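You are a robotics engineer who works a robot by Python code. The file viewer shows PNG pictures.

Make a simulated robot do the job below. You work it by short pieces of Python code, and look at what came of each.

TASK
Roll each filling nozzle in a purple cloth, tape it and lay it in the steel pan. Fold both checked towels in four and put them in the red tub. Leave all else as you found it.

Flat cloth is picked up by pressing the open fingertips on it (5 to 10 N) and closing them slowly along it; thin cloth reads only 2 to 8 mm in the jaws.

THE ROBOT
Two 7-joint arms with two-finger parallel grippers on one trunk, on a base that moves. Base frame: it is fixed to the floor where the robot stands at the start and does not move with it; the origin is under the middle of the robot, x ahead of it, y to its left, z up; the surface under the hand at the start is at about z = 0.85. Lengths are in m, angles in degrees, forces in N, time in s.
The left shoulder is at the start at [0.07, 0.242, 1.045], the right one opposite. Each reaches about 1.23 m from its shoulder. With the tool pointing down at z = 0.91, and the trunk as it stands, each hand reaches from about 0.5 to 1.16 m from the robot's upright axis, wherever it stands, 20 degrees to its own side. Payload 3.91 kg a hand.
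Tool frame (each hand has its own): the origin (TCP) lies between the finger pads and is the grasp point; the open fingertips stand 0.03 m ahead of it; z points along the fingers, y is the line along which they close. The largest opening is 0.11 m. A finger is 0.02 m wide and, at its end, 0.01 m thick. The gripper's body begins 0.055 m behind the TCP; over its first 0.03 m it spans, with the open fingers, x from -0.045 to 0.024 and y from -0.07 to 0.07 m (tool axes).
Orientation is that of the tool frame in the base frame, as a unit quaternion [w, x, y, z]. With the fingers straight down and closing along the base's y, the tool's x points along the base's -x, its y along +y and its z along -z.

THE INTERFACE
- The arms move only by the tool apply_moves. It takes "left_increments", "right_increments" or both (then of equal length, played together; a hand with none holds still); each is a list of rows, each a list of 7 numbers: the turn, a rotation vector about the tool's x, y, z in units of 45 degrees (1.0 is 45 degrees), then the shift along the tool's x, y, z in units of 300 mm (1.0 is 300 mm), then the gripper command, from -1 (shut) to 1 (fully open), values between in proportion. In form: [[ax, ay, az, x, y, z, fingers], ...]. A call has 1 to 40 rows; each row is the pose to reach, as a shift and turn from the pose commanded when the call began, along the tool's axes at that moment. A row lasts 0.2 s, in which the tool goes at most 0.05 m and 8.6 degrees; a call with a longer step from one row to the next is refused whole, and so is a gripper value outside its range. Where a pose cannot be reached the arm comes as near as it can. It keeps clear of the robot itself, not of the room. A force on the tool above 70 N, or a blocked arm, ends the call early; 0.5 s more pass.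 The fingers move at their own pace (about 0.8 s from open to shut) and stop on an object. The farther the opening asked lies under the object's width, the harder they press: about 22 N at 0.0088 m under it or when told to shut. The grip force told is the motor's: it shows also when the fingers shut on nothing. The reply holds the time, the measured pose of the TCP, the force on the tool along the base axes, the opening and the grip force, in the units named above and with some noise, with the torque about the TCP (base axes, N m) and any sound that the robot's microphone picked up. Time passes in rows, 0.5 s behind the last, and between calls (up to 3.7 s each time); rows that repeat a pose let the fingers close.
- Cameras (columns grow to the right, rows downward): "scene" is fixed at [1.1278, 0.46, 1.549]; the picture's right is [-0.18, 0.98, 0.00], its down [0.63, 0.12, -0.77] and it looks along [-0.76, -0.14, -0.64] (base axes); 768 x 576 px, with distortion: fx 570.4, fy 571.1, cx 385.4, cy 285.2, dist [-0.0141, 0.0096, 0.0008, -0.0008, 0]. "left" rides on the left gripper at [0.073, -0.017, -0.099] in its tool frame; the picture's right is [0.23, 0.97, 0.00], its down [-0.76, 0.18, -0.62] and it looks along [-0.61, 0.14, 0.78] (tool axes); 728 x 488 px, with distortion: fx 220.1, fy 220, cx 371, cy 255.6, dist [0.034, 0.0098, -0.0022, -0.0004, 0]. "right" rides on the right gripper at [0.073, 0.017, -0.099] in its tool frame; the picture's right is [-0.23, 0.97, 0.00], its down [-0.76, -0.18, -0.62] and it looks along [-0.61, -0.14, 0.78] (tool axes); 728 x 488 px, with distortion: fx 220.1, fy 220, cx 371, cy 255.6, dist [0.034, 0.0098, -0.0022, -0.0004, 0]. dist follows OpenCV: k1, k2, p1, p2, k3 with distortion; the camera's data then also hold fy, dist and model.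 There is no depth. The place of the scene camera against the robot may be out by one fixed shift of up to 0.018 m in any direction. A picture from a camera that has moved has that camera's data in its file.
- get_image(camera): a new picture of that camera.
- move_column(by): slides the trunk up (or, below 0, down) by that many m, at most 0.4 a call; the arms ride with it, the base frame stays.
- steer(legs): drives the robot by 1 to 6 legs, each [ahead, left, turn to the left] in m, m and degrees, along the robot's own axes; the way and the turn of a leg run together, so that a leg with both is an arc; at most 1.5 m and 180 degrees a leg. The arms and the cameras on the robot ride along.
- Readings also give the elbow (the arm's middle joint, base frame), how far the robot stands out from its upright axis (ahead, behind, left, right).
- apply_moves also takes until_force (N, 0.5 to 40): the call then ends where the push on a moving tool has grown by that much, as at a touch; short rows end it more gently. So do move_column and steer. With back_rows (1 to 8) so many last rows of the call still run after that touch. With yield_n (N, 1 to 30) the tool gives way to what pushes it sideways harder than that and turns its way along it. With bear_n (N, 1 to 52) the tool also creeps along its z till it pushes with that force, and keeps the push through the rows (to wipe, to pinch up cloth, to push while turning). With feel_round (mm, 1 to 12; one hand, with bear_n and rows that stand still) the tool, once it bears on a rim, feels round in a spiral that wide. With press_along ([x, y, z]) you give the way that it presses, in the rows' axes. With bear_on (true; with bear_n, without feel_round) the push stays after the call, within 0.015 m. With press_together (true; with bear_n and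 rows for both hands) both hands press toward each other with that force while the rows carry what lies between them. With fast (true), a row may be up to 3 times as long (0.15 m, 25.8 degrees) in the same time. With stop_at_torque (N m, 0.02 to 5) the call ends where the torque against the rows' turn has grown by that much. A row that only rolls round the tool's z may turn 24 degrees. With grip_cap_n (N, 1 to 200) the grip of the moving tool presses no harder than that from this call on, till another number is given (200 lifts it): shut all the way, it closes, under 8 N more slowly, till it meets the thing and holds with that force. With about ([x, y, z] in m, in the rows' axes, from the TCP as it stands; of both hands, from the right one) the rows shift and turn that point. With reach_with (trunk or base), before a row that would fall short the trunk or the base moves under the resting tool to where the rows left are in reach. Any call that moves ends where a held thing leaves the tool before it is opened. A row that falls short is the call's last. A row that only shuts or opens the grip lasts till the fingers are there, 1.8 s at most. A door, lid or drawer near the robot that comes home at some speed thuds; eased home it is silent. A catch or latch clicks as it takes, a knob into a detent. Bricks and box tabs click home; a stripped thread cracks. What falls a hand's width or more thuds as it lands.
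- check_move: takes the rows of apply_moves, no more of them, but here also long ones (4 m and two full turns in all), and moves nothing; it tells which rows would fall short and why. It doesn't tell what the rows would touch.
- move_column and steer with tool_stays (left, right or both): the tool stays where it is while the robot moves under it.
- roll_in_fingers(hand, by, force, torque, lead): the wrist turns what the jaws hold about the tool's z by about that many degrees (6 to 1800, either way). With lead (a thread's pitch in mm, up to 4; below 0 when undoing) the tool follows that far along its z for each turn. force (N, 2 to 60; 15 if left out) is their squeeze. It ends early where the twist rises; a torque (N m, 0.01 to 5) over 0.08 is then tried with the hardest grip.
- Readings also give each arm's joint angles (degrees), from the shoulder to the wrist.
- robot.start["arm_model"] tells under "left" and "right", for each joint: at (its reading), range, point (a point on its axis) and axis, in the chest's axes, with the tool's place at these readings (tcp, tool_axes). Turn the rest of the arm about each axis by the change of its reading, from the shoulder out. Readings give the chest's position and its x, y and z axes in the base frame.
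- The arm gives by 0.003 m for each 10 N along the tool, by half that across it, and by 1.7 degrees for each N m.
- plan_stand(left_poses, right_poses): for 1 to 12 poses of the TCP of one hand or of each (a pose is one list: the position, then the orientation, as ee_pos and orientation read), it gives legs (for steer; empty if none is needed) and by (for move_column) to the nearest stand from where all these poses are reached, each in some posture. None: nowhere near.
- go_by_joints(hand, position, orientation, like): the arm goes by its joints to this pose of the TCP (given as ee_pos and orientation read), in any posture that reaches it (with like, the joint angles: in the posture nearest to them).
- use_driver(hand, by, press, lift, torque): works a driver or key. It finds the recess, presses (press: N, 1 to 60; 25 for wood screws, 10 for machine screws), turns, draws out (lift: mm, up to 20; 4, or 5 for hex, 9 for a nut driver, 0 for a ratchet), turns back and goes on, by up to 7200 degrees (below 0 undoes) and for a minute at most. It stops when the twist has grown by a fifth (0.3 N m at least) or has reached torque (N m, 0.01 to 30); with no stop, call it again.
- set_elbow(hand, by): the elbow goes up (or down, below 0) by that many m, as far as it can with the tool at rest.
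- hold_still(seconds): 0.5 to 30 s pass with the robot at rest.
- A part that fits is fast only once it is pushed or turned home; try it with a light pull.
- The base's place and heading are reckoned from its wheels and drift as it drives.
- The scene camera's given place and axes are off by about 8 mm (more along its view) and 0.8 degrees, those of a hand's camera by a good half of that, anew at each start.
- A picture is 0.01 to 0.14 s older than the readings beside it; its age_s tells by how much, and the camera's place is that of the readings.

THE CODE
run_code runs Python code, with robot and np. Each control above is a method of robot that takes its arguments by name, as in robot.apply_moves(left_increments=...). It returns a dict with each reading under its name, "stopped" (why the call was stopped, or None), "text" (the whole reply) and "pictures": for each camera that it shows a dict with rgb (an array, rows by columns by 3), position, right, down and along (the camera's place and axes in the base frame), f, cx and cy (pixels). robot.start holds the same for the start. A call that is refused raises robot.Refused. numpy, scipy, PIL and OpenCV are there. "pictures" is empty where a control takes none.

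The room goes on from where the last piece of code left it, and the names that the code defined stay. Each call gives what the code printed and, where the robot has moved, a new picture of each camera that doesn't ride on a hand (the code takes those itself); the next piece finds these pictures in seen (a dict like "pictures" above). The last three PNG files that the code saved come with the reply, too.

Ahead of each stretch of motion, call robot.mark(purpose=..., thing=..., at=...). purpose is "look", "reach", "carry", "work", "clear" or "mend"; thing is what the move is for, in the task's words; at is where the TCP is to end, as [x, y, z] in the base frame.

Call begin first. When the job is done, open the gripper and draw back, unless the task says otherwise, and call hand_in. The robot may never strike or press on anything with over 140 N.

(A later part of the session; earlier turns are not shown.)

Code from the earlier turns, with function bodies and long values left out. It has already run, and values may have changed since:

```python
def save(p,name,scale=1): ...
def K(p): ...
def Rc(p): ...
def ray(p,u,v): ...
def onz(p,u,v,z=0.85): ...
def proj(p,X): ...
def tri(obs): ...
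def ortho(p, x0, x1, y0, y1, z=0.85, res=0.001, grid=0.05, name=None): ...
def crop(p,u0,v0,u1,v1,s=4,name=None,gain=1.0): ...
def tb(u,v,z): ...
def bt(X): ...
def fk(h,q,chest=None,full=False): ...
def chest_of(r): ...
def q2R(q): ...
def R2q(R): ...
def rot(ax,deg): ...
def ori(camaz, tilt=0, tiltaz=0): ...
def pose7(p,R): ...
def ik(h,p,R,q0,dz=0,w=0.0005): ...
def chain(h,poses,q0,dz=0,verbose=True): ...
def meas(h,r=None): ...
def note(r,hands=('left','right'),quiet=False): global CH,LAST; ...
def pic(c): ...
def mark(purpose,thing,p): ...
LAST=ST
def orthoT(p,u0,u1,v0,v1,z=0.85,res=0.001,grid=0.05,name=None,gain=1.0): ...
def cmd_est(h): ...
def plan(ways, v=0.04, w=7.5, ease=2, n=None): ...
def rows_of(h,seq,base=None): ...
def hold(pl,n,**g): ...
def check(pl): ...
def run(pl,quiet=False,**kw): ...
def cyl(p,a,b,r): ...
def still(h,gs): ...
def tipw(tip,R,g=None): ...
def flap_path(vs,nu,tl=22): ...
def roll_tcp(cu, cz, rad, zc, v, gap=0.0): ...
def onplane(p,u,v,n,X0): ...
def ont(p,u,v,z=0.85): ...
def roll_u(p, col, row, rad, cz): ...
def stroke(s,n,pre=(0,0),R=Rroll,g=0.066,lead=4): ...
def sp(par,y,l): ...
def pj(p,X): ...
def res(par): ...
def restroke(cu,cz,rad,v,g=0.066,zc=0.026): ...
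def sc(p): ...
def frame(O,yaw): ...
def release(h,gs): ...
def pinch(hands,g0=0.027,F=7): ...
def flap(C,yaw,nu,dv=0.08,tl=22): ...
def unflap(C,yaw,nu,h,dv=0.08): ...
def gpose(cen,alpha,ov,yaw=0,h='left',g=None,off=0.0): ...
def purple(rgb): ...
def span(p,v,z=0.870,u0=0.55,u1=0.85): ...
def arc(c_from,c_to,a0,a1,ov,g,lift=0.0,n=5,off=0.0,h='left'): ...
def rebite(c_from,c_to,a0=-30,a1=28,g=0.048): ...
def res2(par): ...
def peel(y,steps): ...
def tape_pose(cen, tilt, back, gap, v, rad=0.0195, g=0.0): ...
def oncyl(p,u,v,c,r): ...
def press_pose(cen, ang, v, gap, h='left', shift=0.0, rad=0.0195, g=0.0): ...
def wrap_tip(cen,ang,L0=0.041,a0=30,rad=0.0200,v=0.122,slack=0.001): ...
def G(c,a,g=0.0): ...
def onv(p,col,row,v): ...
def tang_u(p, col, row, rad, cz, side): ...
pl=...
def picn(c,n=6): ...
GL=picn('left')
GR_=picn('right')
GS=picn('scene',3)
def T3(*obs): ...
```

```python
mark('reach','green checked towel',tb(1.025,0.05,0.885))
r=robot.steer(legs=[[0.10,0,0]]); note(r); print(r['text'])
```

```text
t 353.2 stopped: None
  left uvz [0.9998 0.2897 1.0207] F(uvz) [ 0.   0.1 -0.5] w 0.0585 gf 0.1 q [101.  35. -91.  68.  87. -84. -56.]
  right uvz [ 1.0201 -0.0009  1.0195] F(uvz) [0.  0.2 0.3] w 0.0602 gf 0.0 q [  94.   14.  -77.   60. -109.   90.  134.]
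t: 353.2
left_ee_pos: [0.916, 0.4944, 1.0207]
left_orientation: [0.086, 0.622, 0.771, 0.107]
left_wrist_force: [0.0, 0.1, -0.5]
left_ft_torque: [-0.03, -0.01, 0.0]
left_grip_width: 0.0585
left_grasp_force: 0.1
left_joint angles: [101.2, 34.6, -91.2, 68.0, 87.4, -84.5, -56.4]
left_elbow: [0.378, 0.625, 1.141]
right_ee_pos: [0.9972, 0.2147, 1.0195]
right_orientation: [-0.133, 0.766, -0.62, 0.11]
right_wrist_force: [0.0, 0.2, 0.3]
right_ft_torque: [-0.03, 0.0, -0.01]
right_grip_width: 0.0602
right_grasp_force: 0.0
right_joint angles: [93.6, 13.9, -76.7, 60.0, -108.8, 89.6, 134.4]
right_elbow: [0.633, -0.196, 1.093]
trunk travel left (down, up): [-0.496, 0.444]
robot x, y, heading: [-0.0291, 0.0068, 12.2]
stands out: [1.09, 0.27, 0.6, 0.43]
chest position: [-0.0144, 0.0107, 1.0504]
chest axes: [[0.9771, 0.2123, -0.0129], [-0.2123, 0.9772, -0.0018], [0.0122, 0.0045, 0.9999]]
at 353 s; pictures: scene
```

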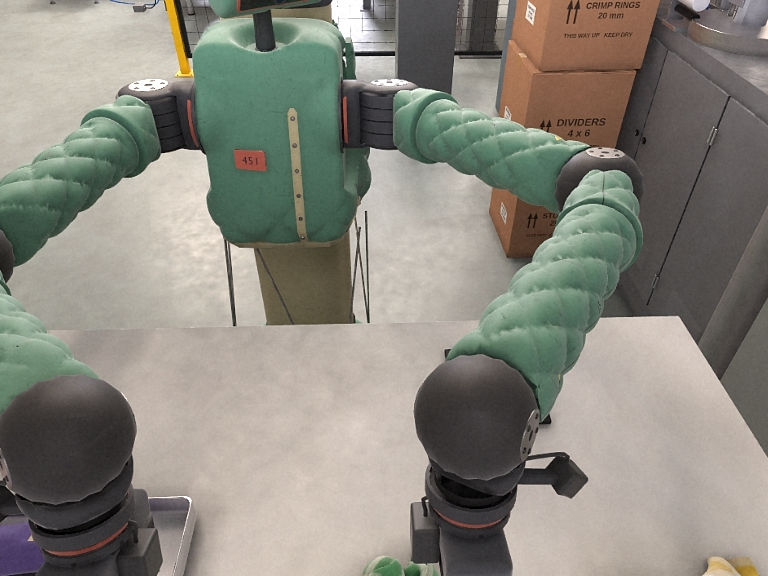

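```python
GL2=picn('left'); GR2=picn('right')
orthoT(GL2,0.84,1.18,0.0,0.40,z=0.865,res=0.0004,grid=0.05,name='o1.png',gain=1.1); orthoT(GR2,0.84,1.18,0.0,0.40,z=0.865,res=0.0004,grid=0.05,name='o2.png',gain=1.6)
crop(GL2,230,120,440,290,6,'b_left.png',1.15)
check(plan({'right':[((1.025,0.05,0.93),ori(-80),0.027),((1.025,0.05,0.88),ori(-80),0.027)]}))
```

```text
7 rows; every row is in reach
at 353 s; pictures: scene, o1.png, o2.png, b_left.png
```

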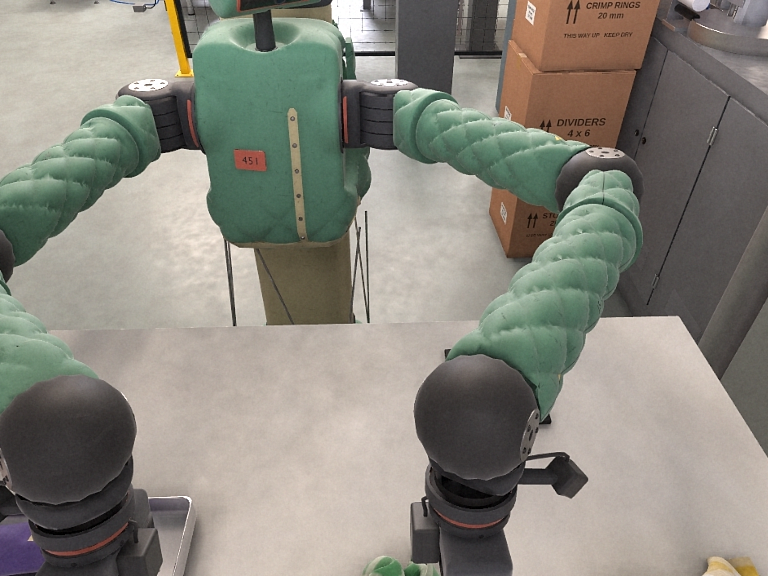

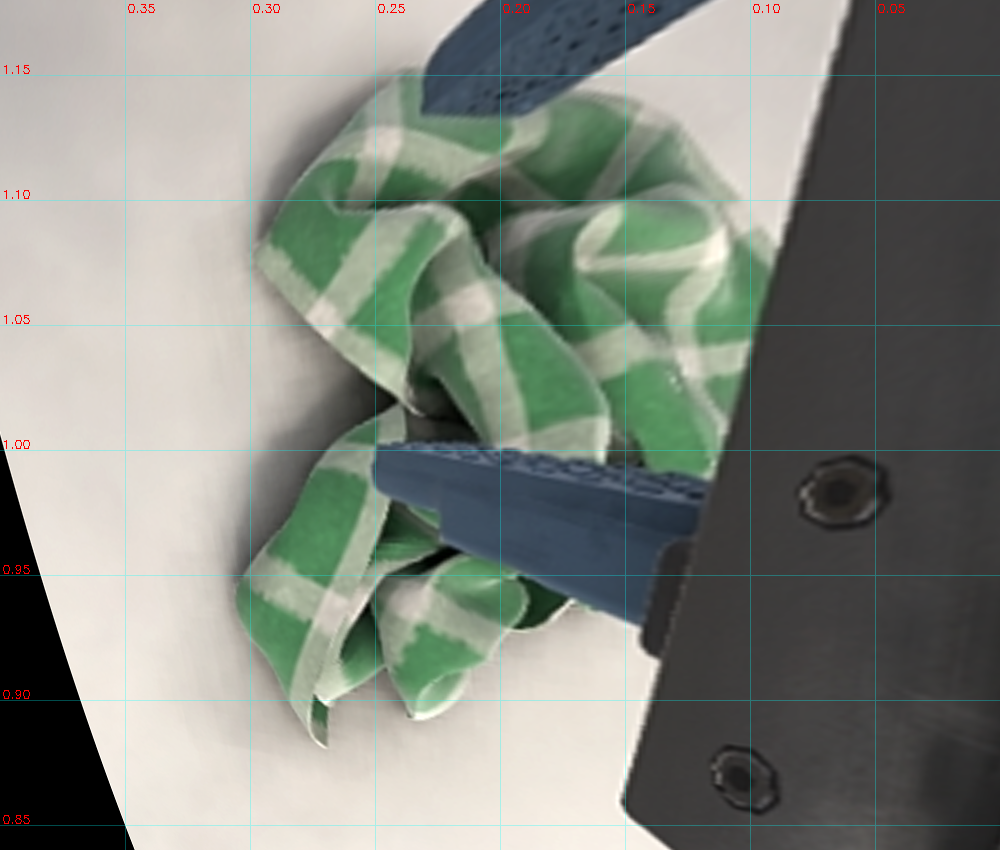

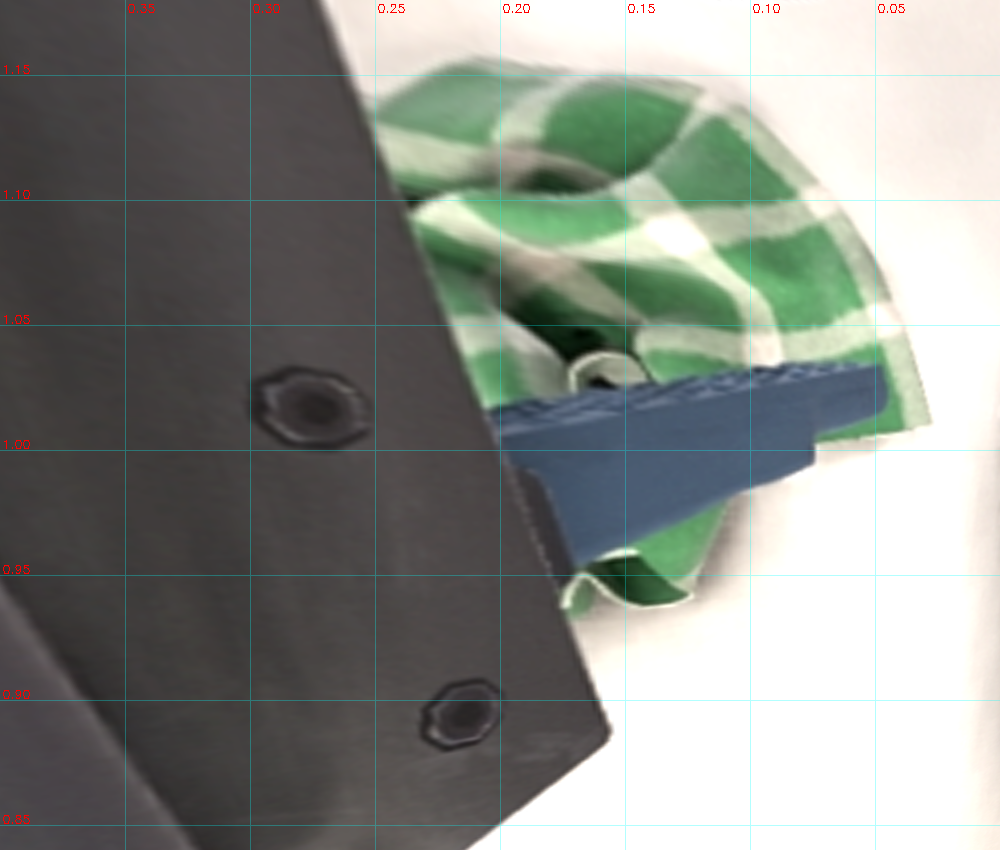

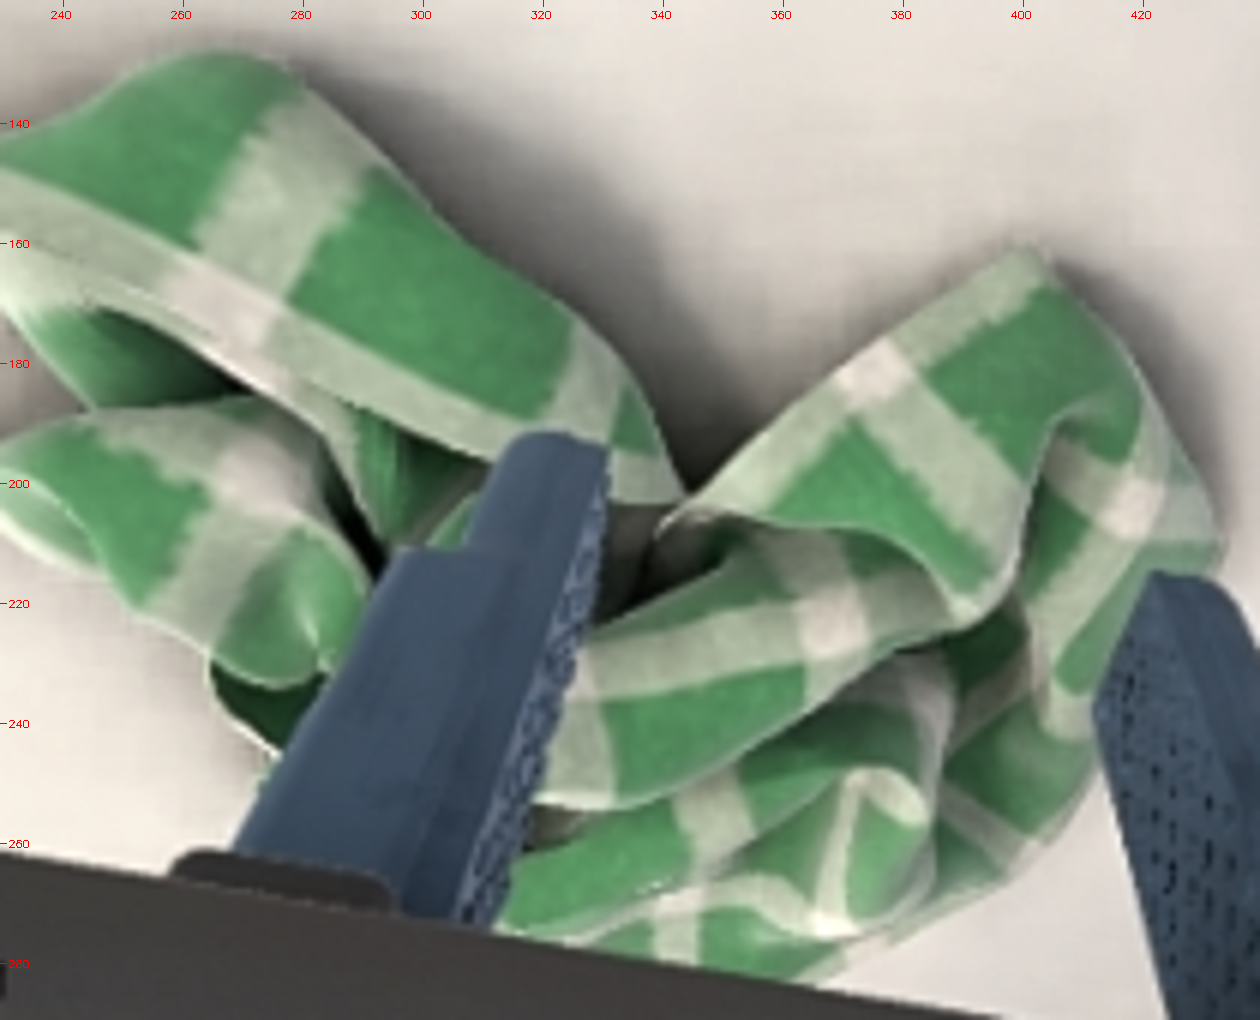

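```python
k1=np.array([1.027,0.051])
mark('reach','green checked towel',tb(k1[0],k1[1],0.882))
pl=plan({'right':[((1.025,0.04,0.96),ori(-84,6,0),0.035),((k1[0],k1[1],0.915),ori(-80),0.027),((k1[0],k1[1],0.892),ori(-80),0.027)],
         'left':[((0.90,0.33,1.03),ori(90,28,-60),0.05),((0.80,0.36,1.04),ori(90,48,-85),0.045),((0.78,0.36,1.04),ori(90,55,-90),0.04)]},v=0.035,w=7,ease=2)
check(pl); r=run(pl)
pr_=pic('right'); orthoT(pr_,0.96,1.12,-0.02,0.14,z=0.852,res=0.0002,grid=0.02,name='o1.png',gain=1.4)
```

```text
11 rows; every row is in reach
t 355.7 stopped: None
  right uvz [1.0258 0.051  0.8923] F(uvz) [0.1 0.2 0.1] w 0.0274 gf 0.1 q [  89.    2.  -77.   37. -101.   96.  115.]
  left uvz [0.7788 0.3607 1.04  ] F(uvz) [-0.8 -1.  -0.9] w 0.0414 gf 0.1 q [ 85.  62. -71.  92. 135. -76. -61.]
   ["left joints allow a turn about the tool's z of: [120.0, -250.0]", "right joints allow a turn about the tool's z of: [60.0, -280.0]"]
at 356 s; pictures: scene, o1.png
```

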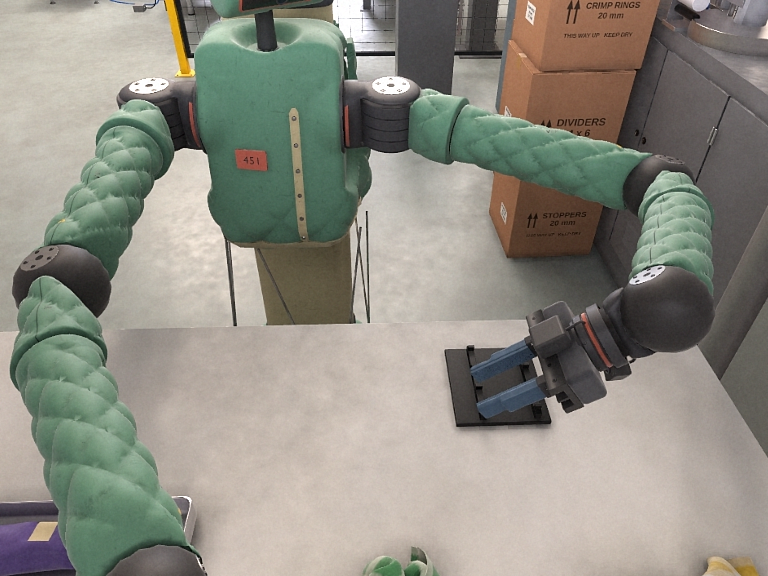

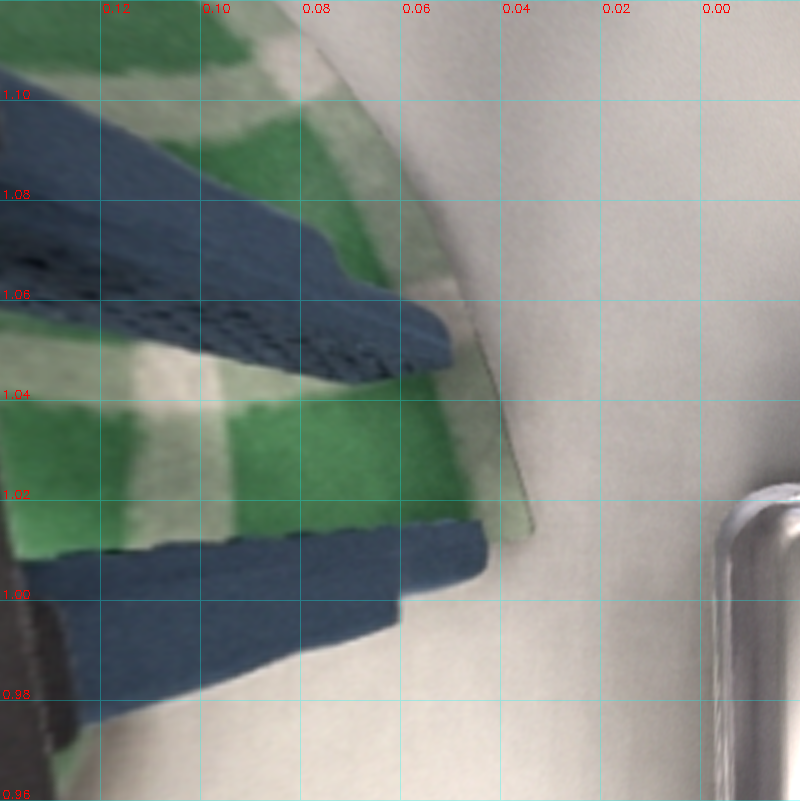

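```python
r=run(plan({'right':[((1.031,0.051,0.884),ori(-80),0.027)]},v=0.006,ease=1),quiet=True)
mark('work','green checked towel',tb(1.031,0.051,0.881))
r=pinch(['right'])
pr_=pic('right'); crop(pr_,300,150,440,290,6,'b_right.png',1.4)
if LAST['right_grip_width']>0.0008:
    mark('carry','green checked towel',tb(0.78,0.12,1.36))
    pl=plan({'right':[((1.028,0.06,0.93),ori(-80),0),((0.98,0.13,1.08),ori(-85,18,0),0),((0.88,0.15,1.25),ori(-90,30,0),0),((0.78,0.12,1.37),ori(-90,35,0),0)]},v=[0.015,0.03,0.035,0.03],ease=3)
    check(pl); r=run(pl)
    pl_=pic('left'); save(pl_,'a_left.png',2); save(pic('scene'),'a_scene.png',2)
```

```text
["right joints allow a turn about the tool's z of: [60.0, -280.0]"]
t 359.3 stopped: None
  right uvz [1.0312 0.0511 0.8814] F(uvz) [-1.1 -0.2  8. ] w 0.0 gf 18.0 q [  88.    0.  -78.   35. -101.   95.  114.]
   ["right joints allow a turn about the tool's z of: [60.0, -280.0]"]
at 359 s; pictures: scene, b_right.png
```

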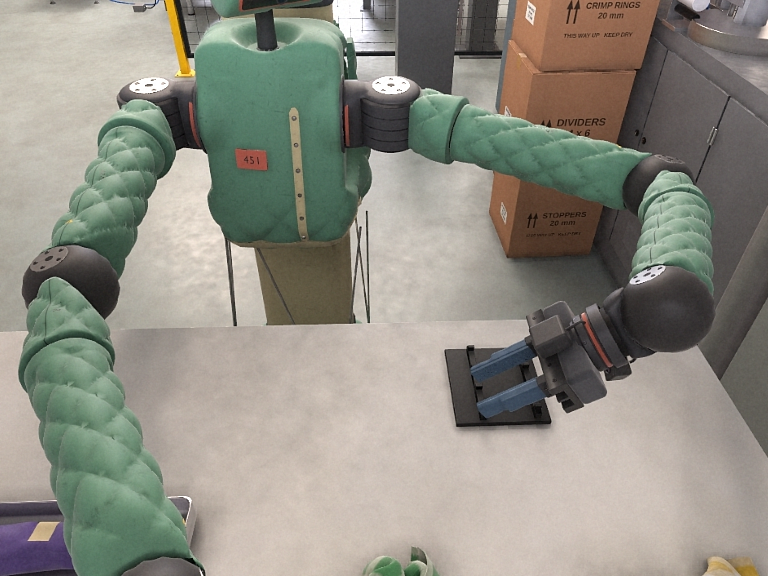

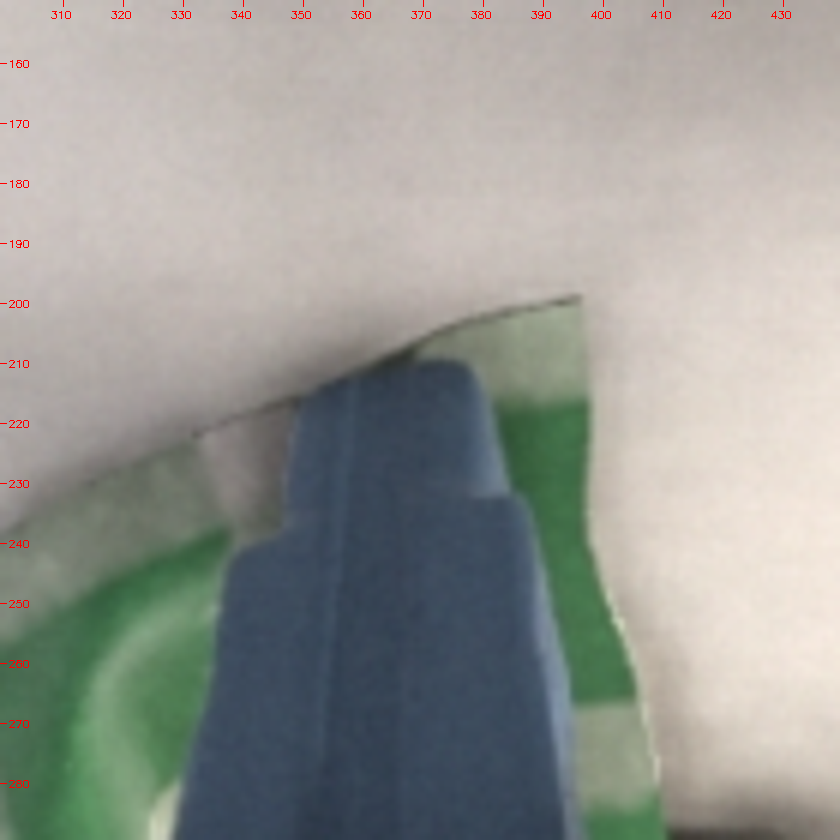

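```python
pr_=picn('right')
print(ont(pr_,396.3,198.7,0.852),ont(pr_,397.5,240,0.853),ont(pr_,332,222,0.853))
orthoT(pr_,0.96,1.12,-0.02,0.14,z=0.852,res=0.0002,grid=0.02,name='o1.png',gain=1.4)
```

```text
[1.0153 0.0334 0.852 ] [1.0141 0.0632 0.853 ] [1.0569 0.0467 0.853 ]
at 359 s; pictures: o1.png
```

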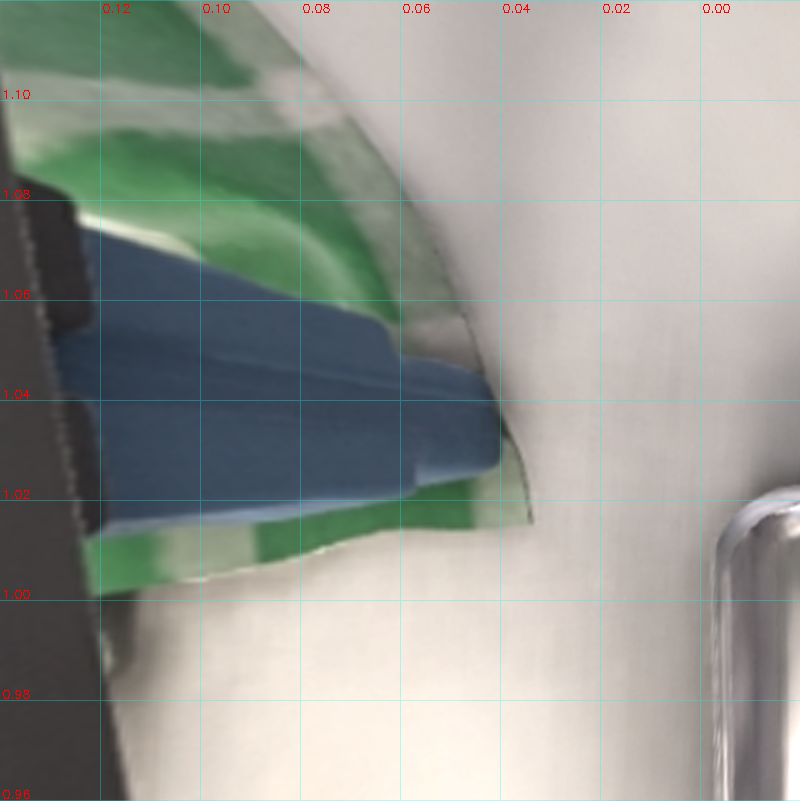

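```python
k1=np.array([1.0445,0.0555]); g0=0.044
mark('mend','green checked towel',tb(k1[0],k1[1],0.881))
r=run(plan({'right':[((1.032,0.051,0.889),ori(-80),0.0),((k1[0],k1[1],0.891),ori(-74),g0),((k1[0],k1[1],0.884),ori(-74),g0)]},v=0.007,ease=1),quiet=True)
r=pinch(['right'],g0=g0,F=7)
pr_=pic('right'); crop(pr_,300,150,440,290,6,'b_right.png',1.4)
```

```text
["right joints allow a turn about the tool's z of: [70.0, -270.0]"]
t 368.7 stopped: None
  right uvz [1.0447 0.0552 0.8814] F(uvz) [-1.3  0.8  7.8] w 0.0034 gf 2.8 q [  89.   -3.  -78.   27. -101.   94.  103.]
   ["right joints allow a turn about the tool's z of: [70.0, -270.0]"]
t 370.3 stopped: None
  right uvz [1.0452 0.0551 0.8817] F(uvz) [-0.1  0.4  2.1] w 0.0025 gf 21.9 q [  89.   -3.  -78.   27. -101.   94.  104.]
   ["right joints allow a turn about the tool's z of: [70.0, -270.0]"]
at 370 s; pictures: scene, b_right.png
```

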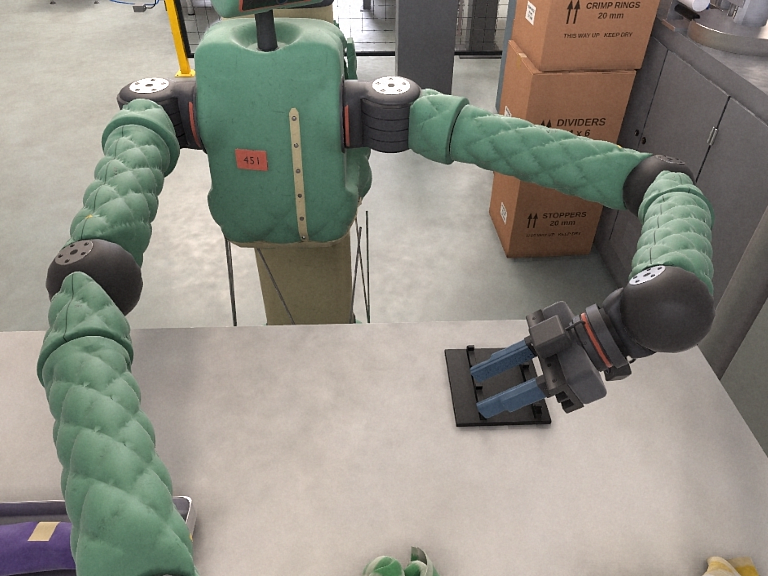

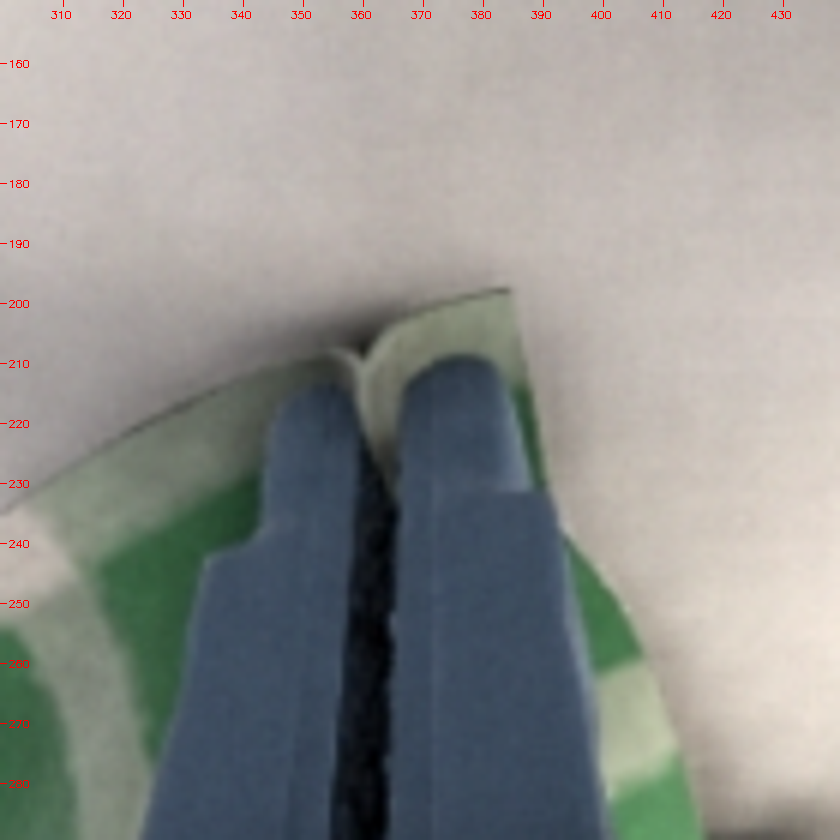

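```python
mark('carry','green checked towel',tb(0.78,0.11,1.39))
pl=plan({'right':[((1.04,0.065,0.93),ori(-74),0),((0.99,0.14,1.09),ori(-82,20,0),0),((0.90,0.15,1.27),ori(-90,34,0),0),((0.78,0.11,1.39),ori(-90,40,0),0)]},v=[0.015,0.03,0.035,0.025],ease=3)
check(pl); r=run(pl)
pl_=pic('left'); save(pl_,'a_left.png',2); ps_=pic('scene'); save(ps_,'a_scene.png',2)
```

```text
26 rows; every row is in reach
t 375.9 stopped: None
  right uvz [0.777  0.1083 1.3863] F(uvz) [-0.1  0.1 -0.3] w 0.0025 gf 21.8 q [ 116.   13.  -70.   81. -107.  103.  154.]
   ["right joints allow a turn about the tool's z of: [20.0, -320.0]"]
at 377 s; pictures: scene, a_left.png, a_scene.png
```

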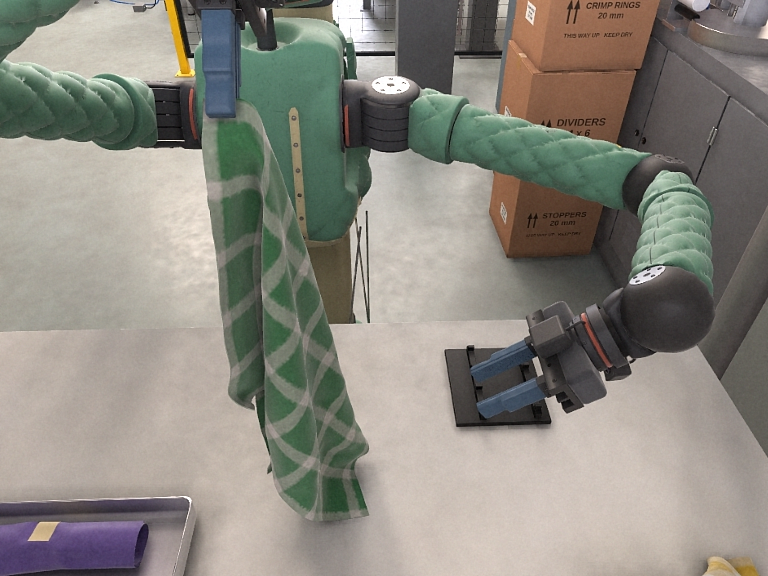

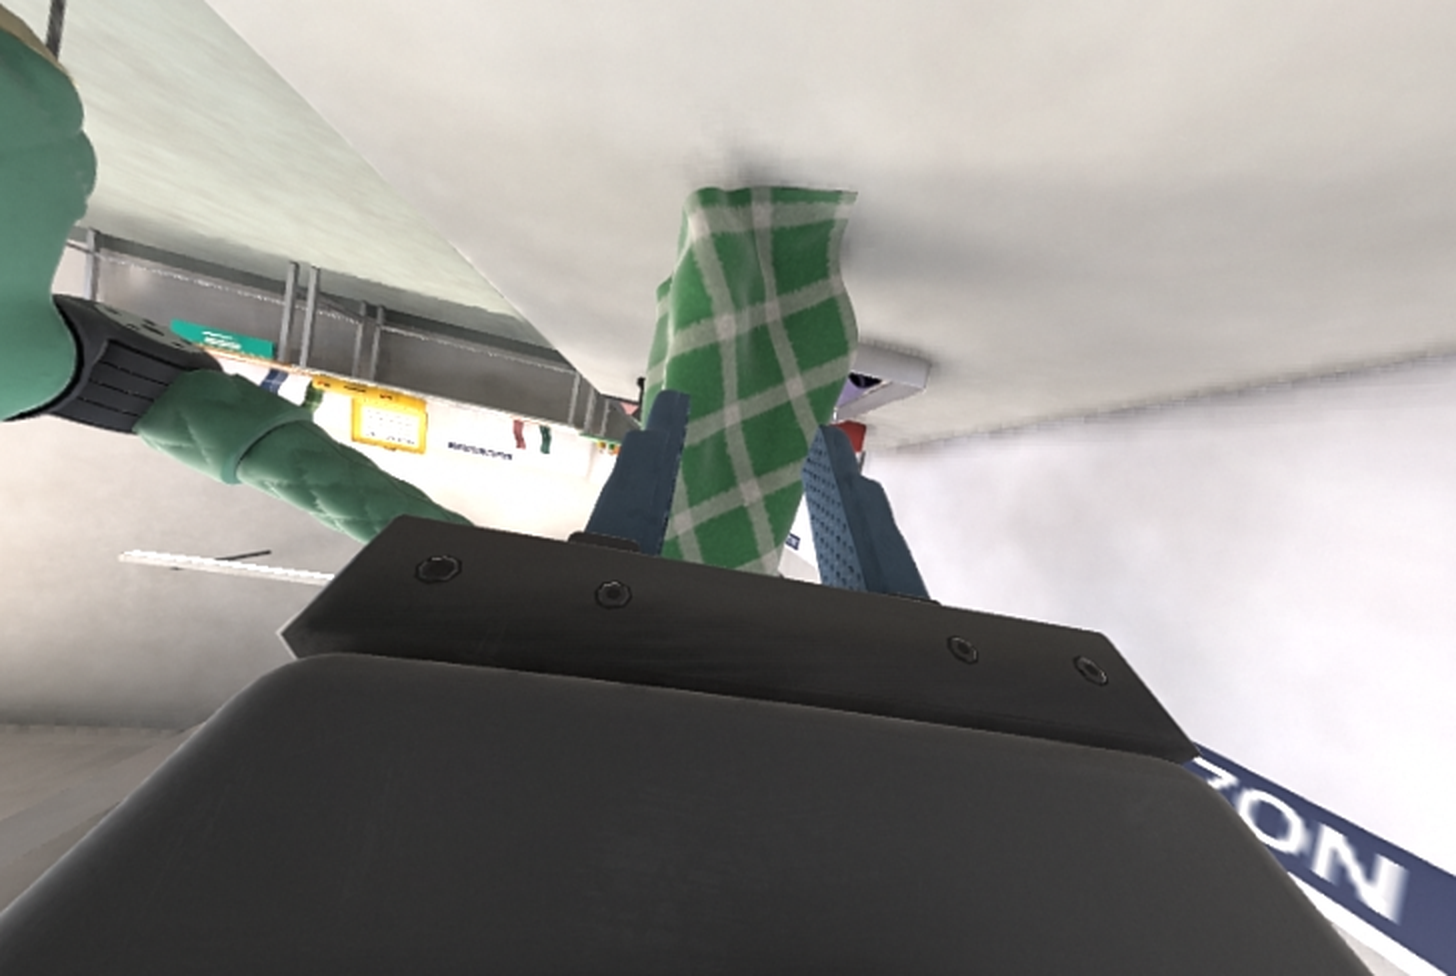

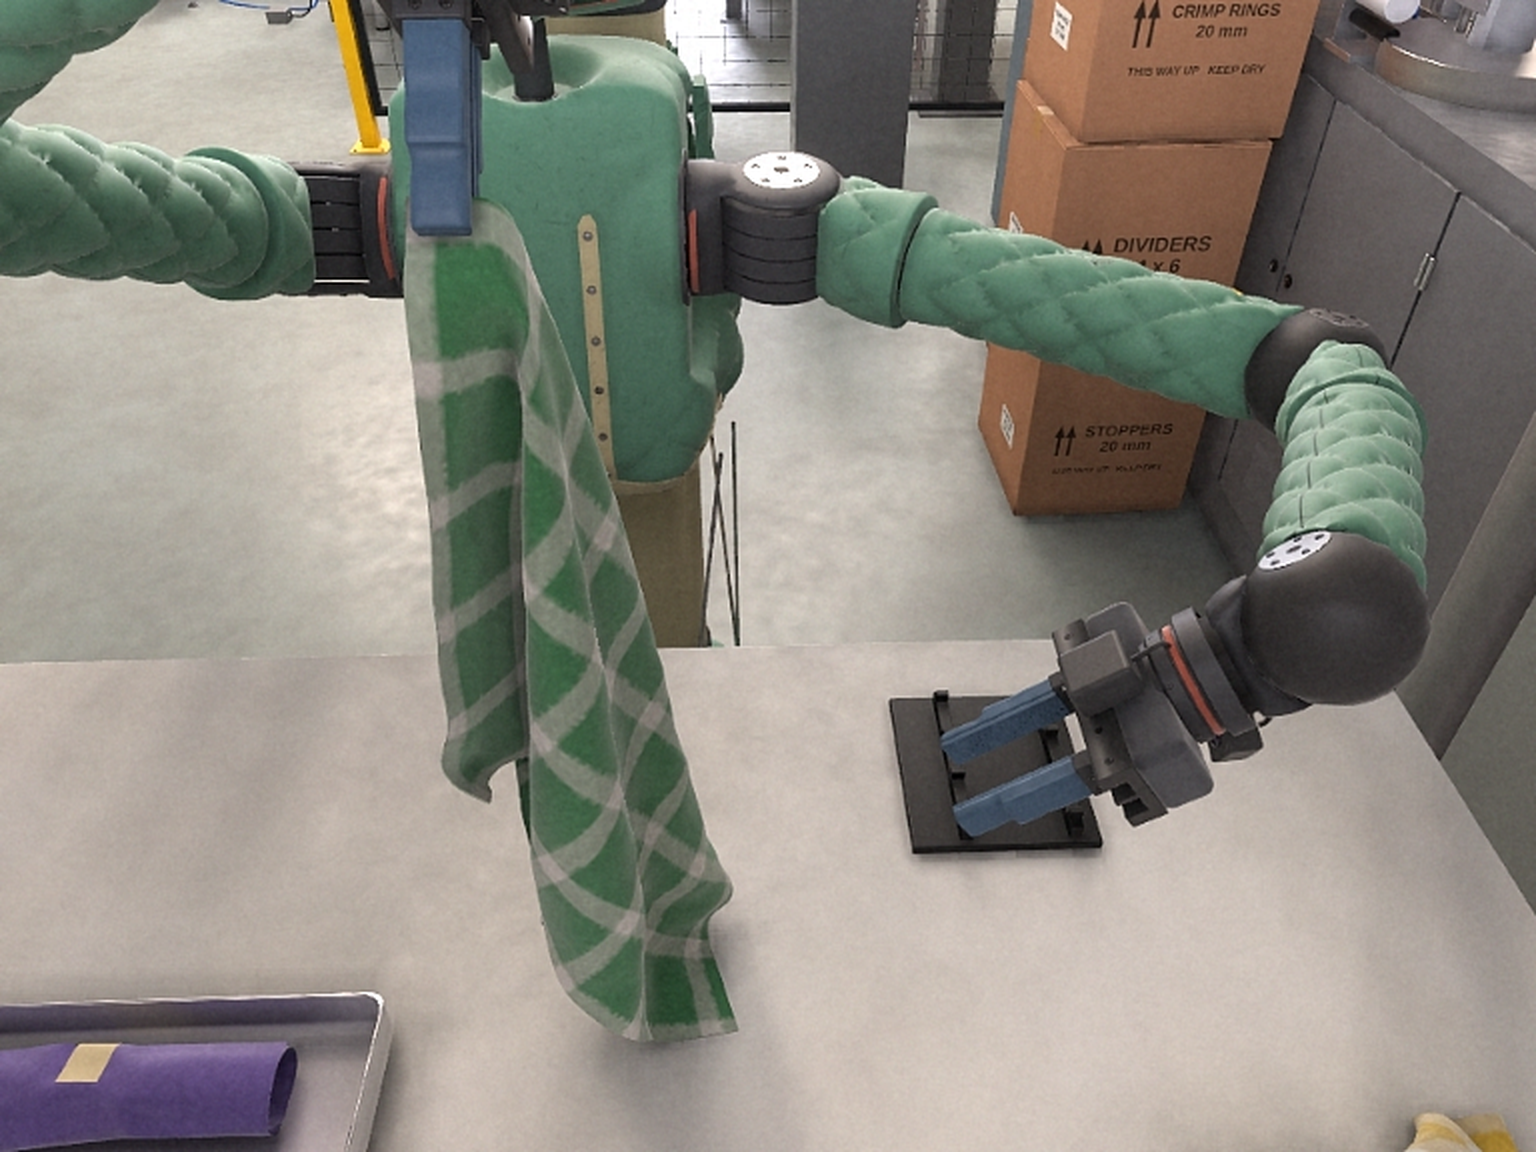

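```python
HL=picn('left'); HR=picn('right'); HS=picn('scene',4)
crop(HS,190,280,390,530,5,'b_scene.png',1.3); crop(HL,300,80,450,290,6,'b_left.png',1.2); save(HR,'a_right.png',2)
```

```text
at 380 s; pictures: b_scene.png, b_left.png, a_right.png
```

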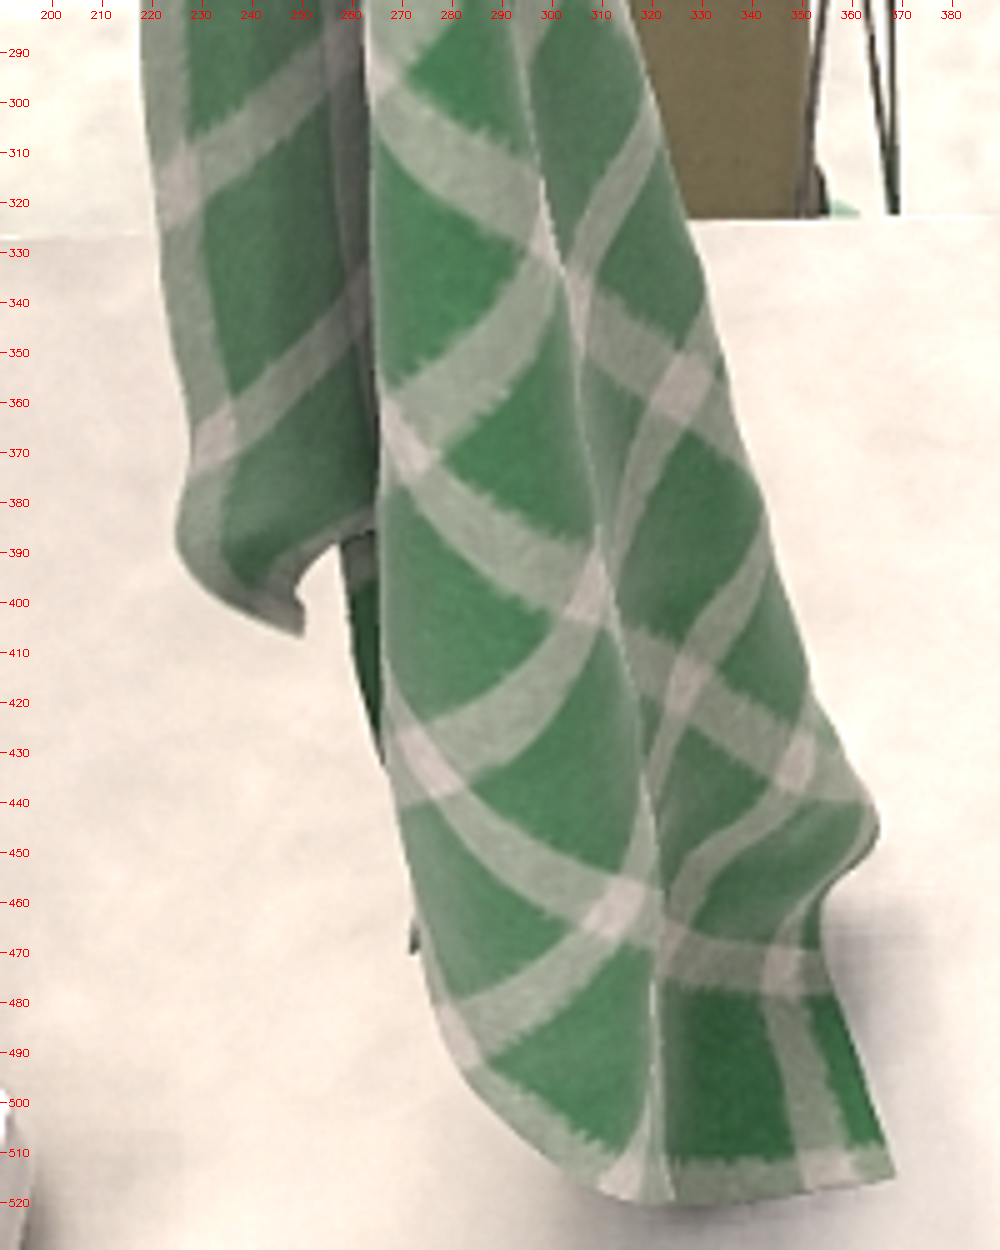

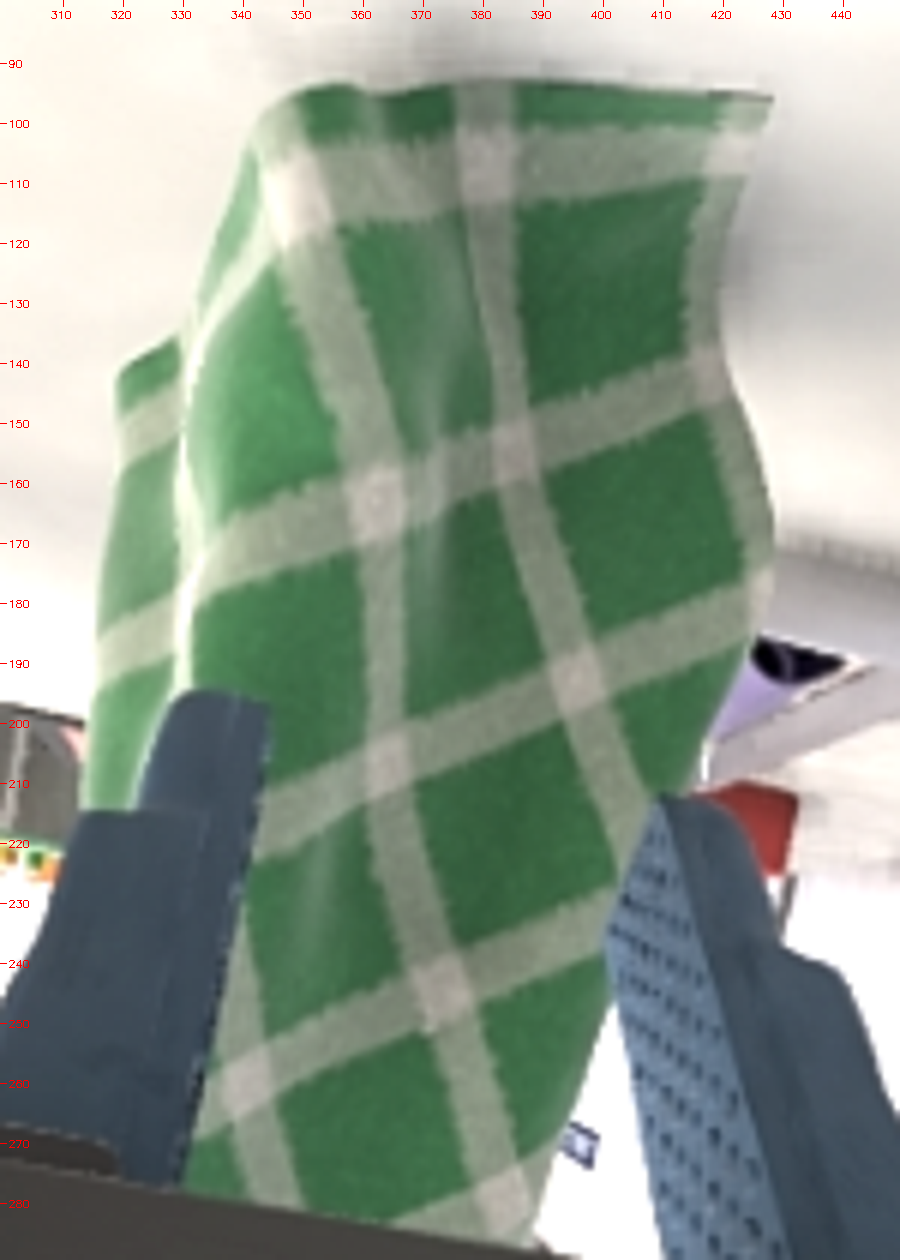

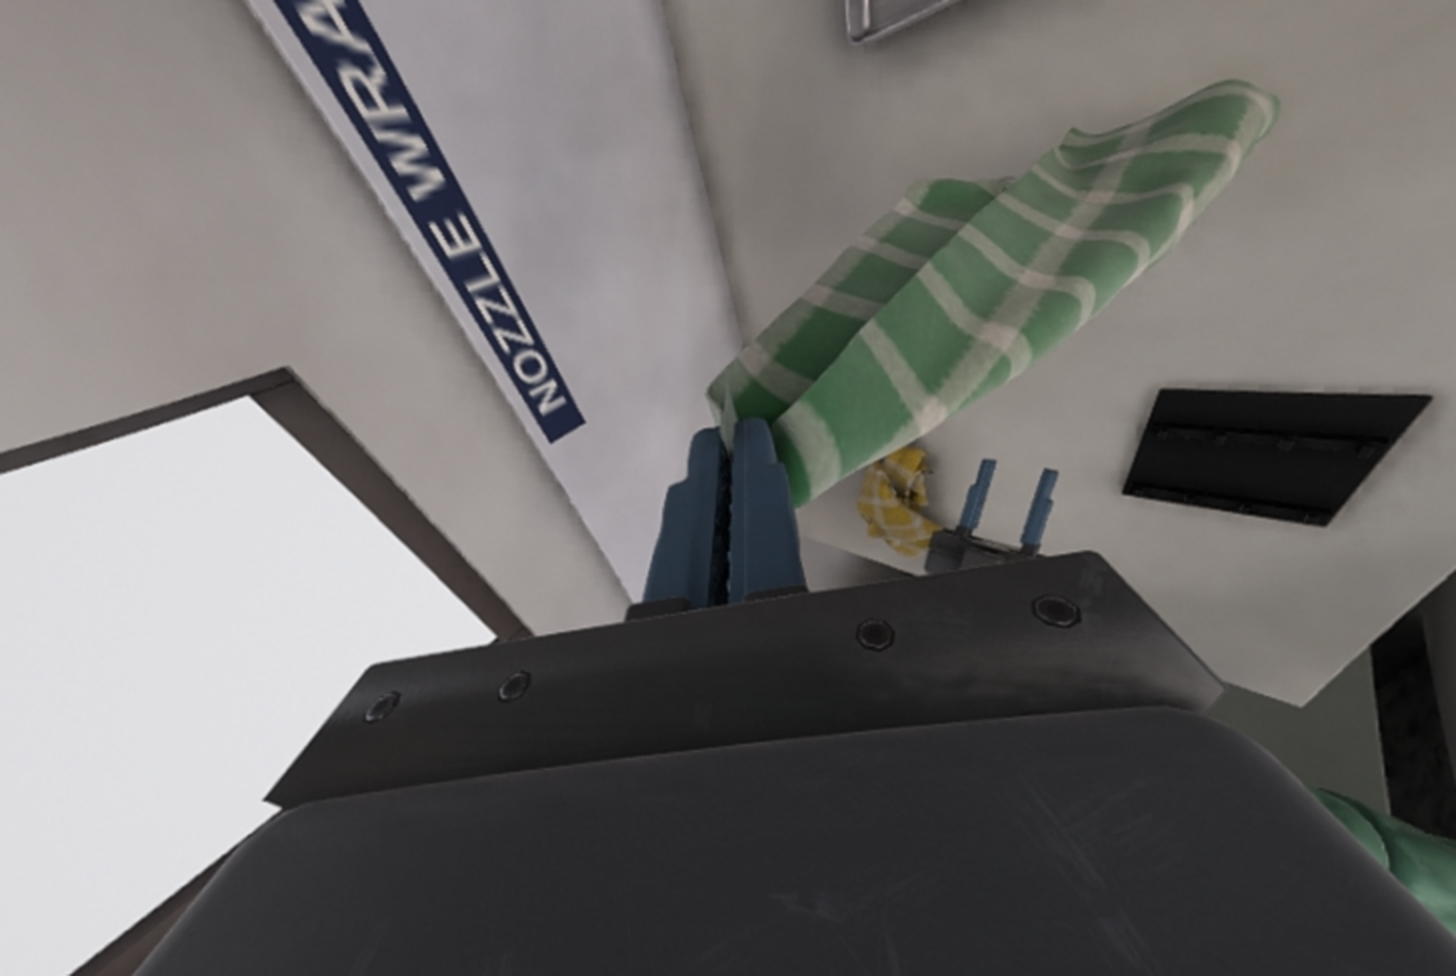

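```python
HL=picn('left'); HR=picn('right'); HS=picn('scene',4)
crop(HR,430,30,650,150,6,'b_right.png',1.7); crop(HS,190,80,390,530,3,'b_scene.png',1.3)
S_=sc(HS)
print('diag',T3((S_,368.5,515),(HL,428.5,95.5)))
print('GG',T3((S_,272,470),(HL,319,141.5)))
```

```text
diag (array([0.8332, 0.2069, 0.8451]), [0.0001, 0.0001])
GG (array([0.7225, 0.0679, 0.8524]), [0.0384, 0.0384])
at 380 s; pictures: b_right.png, b_scene.png
```

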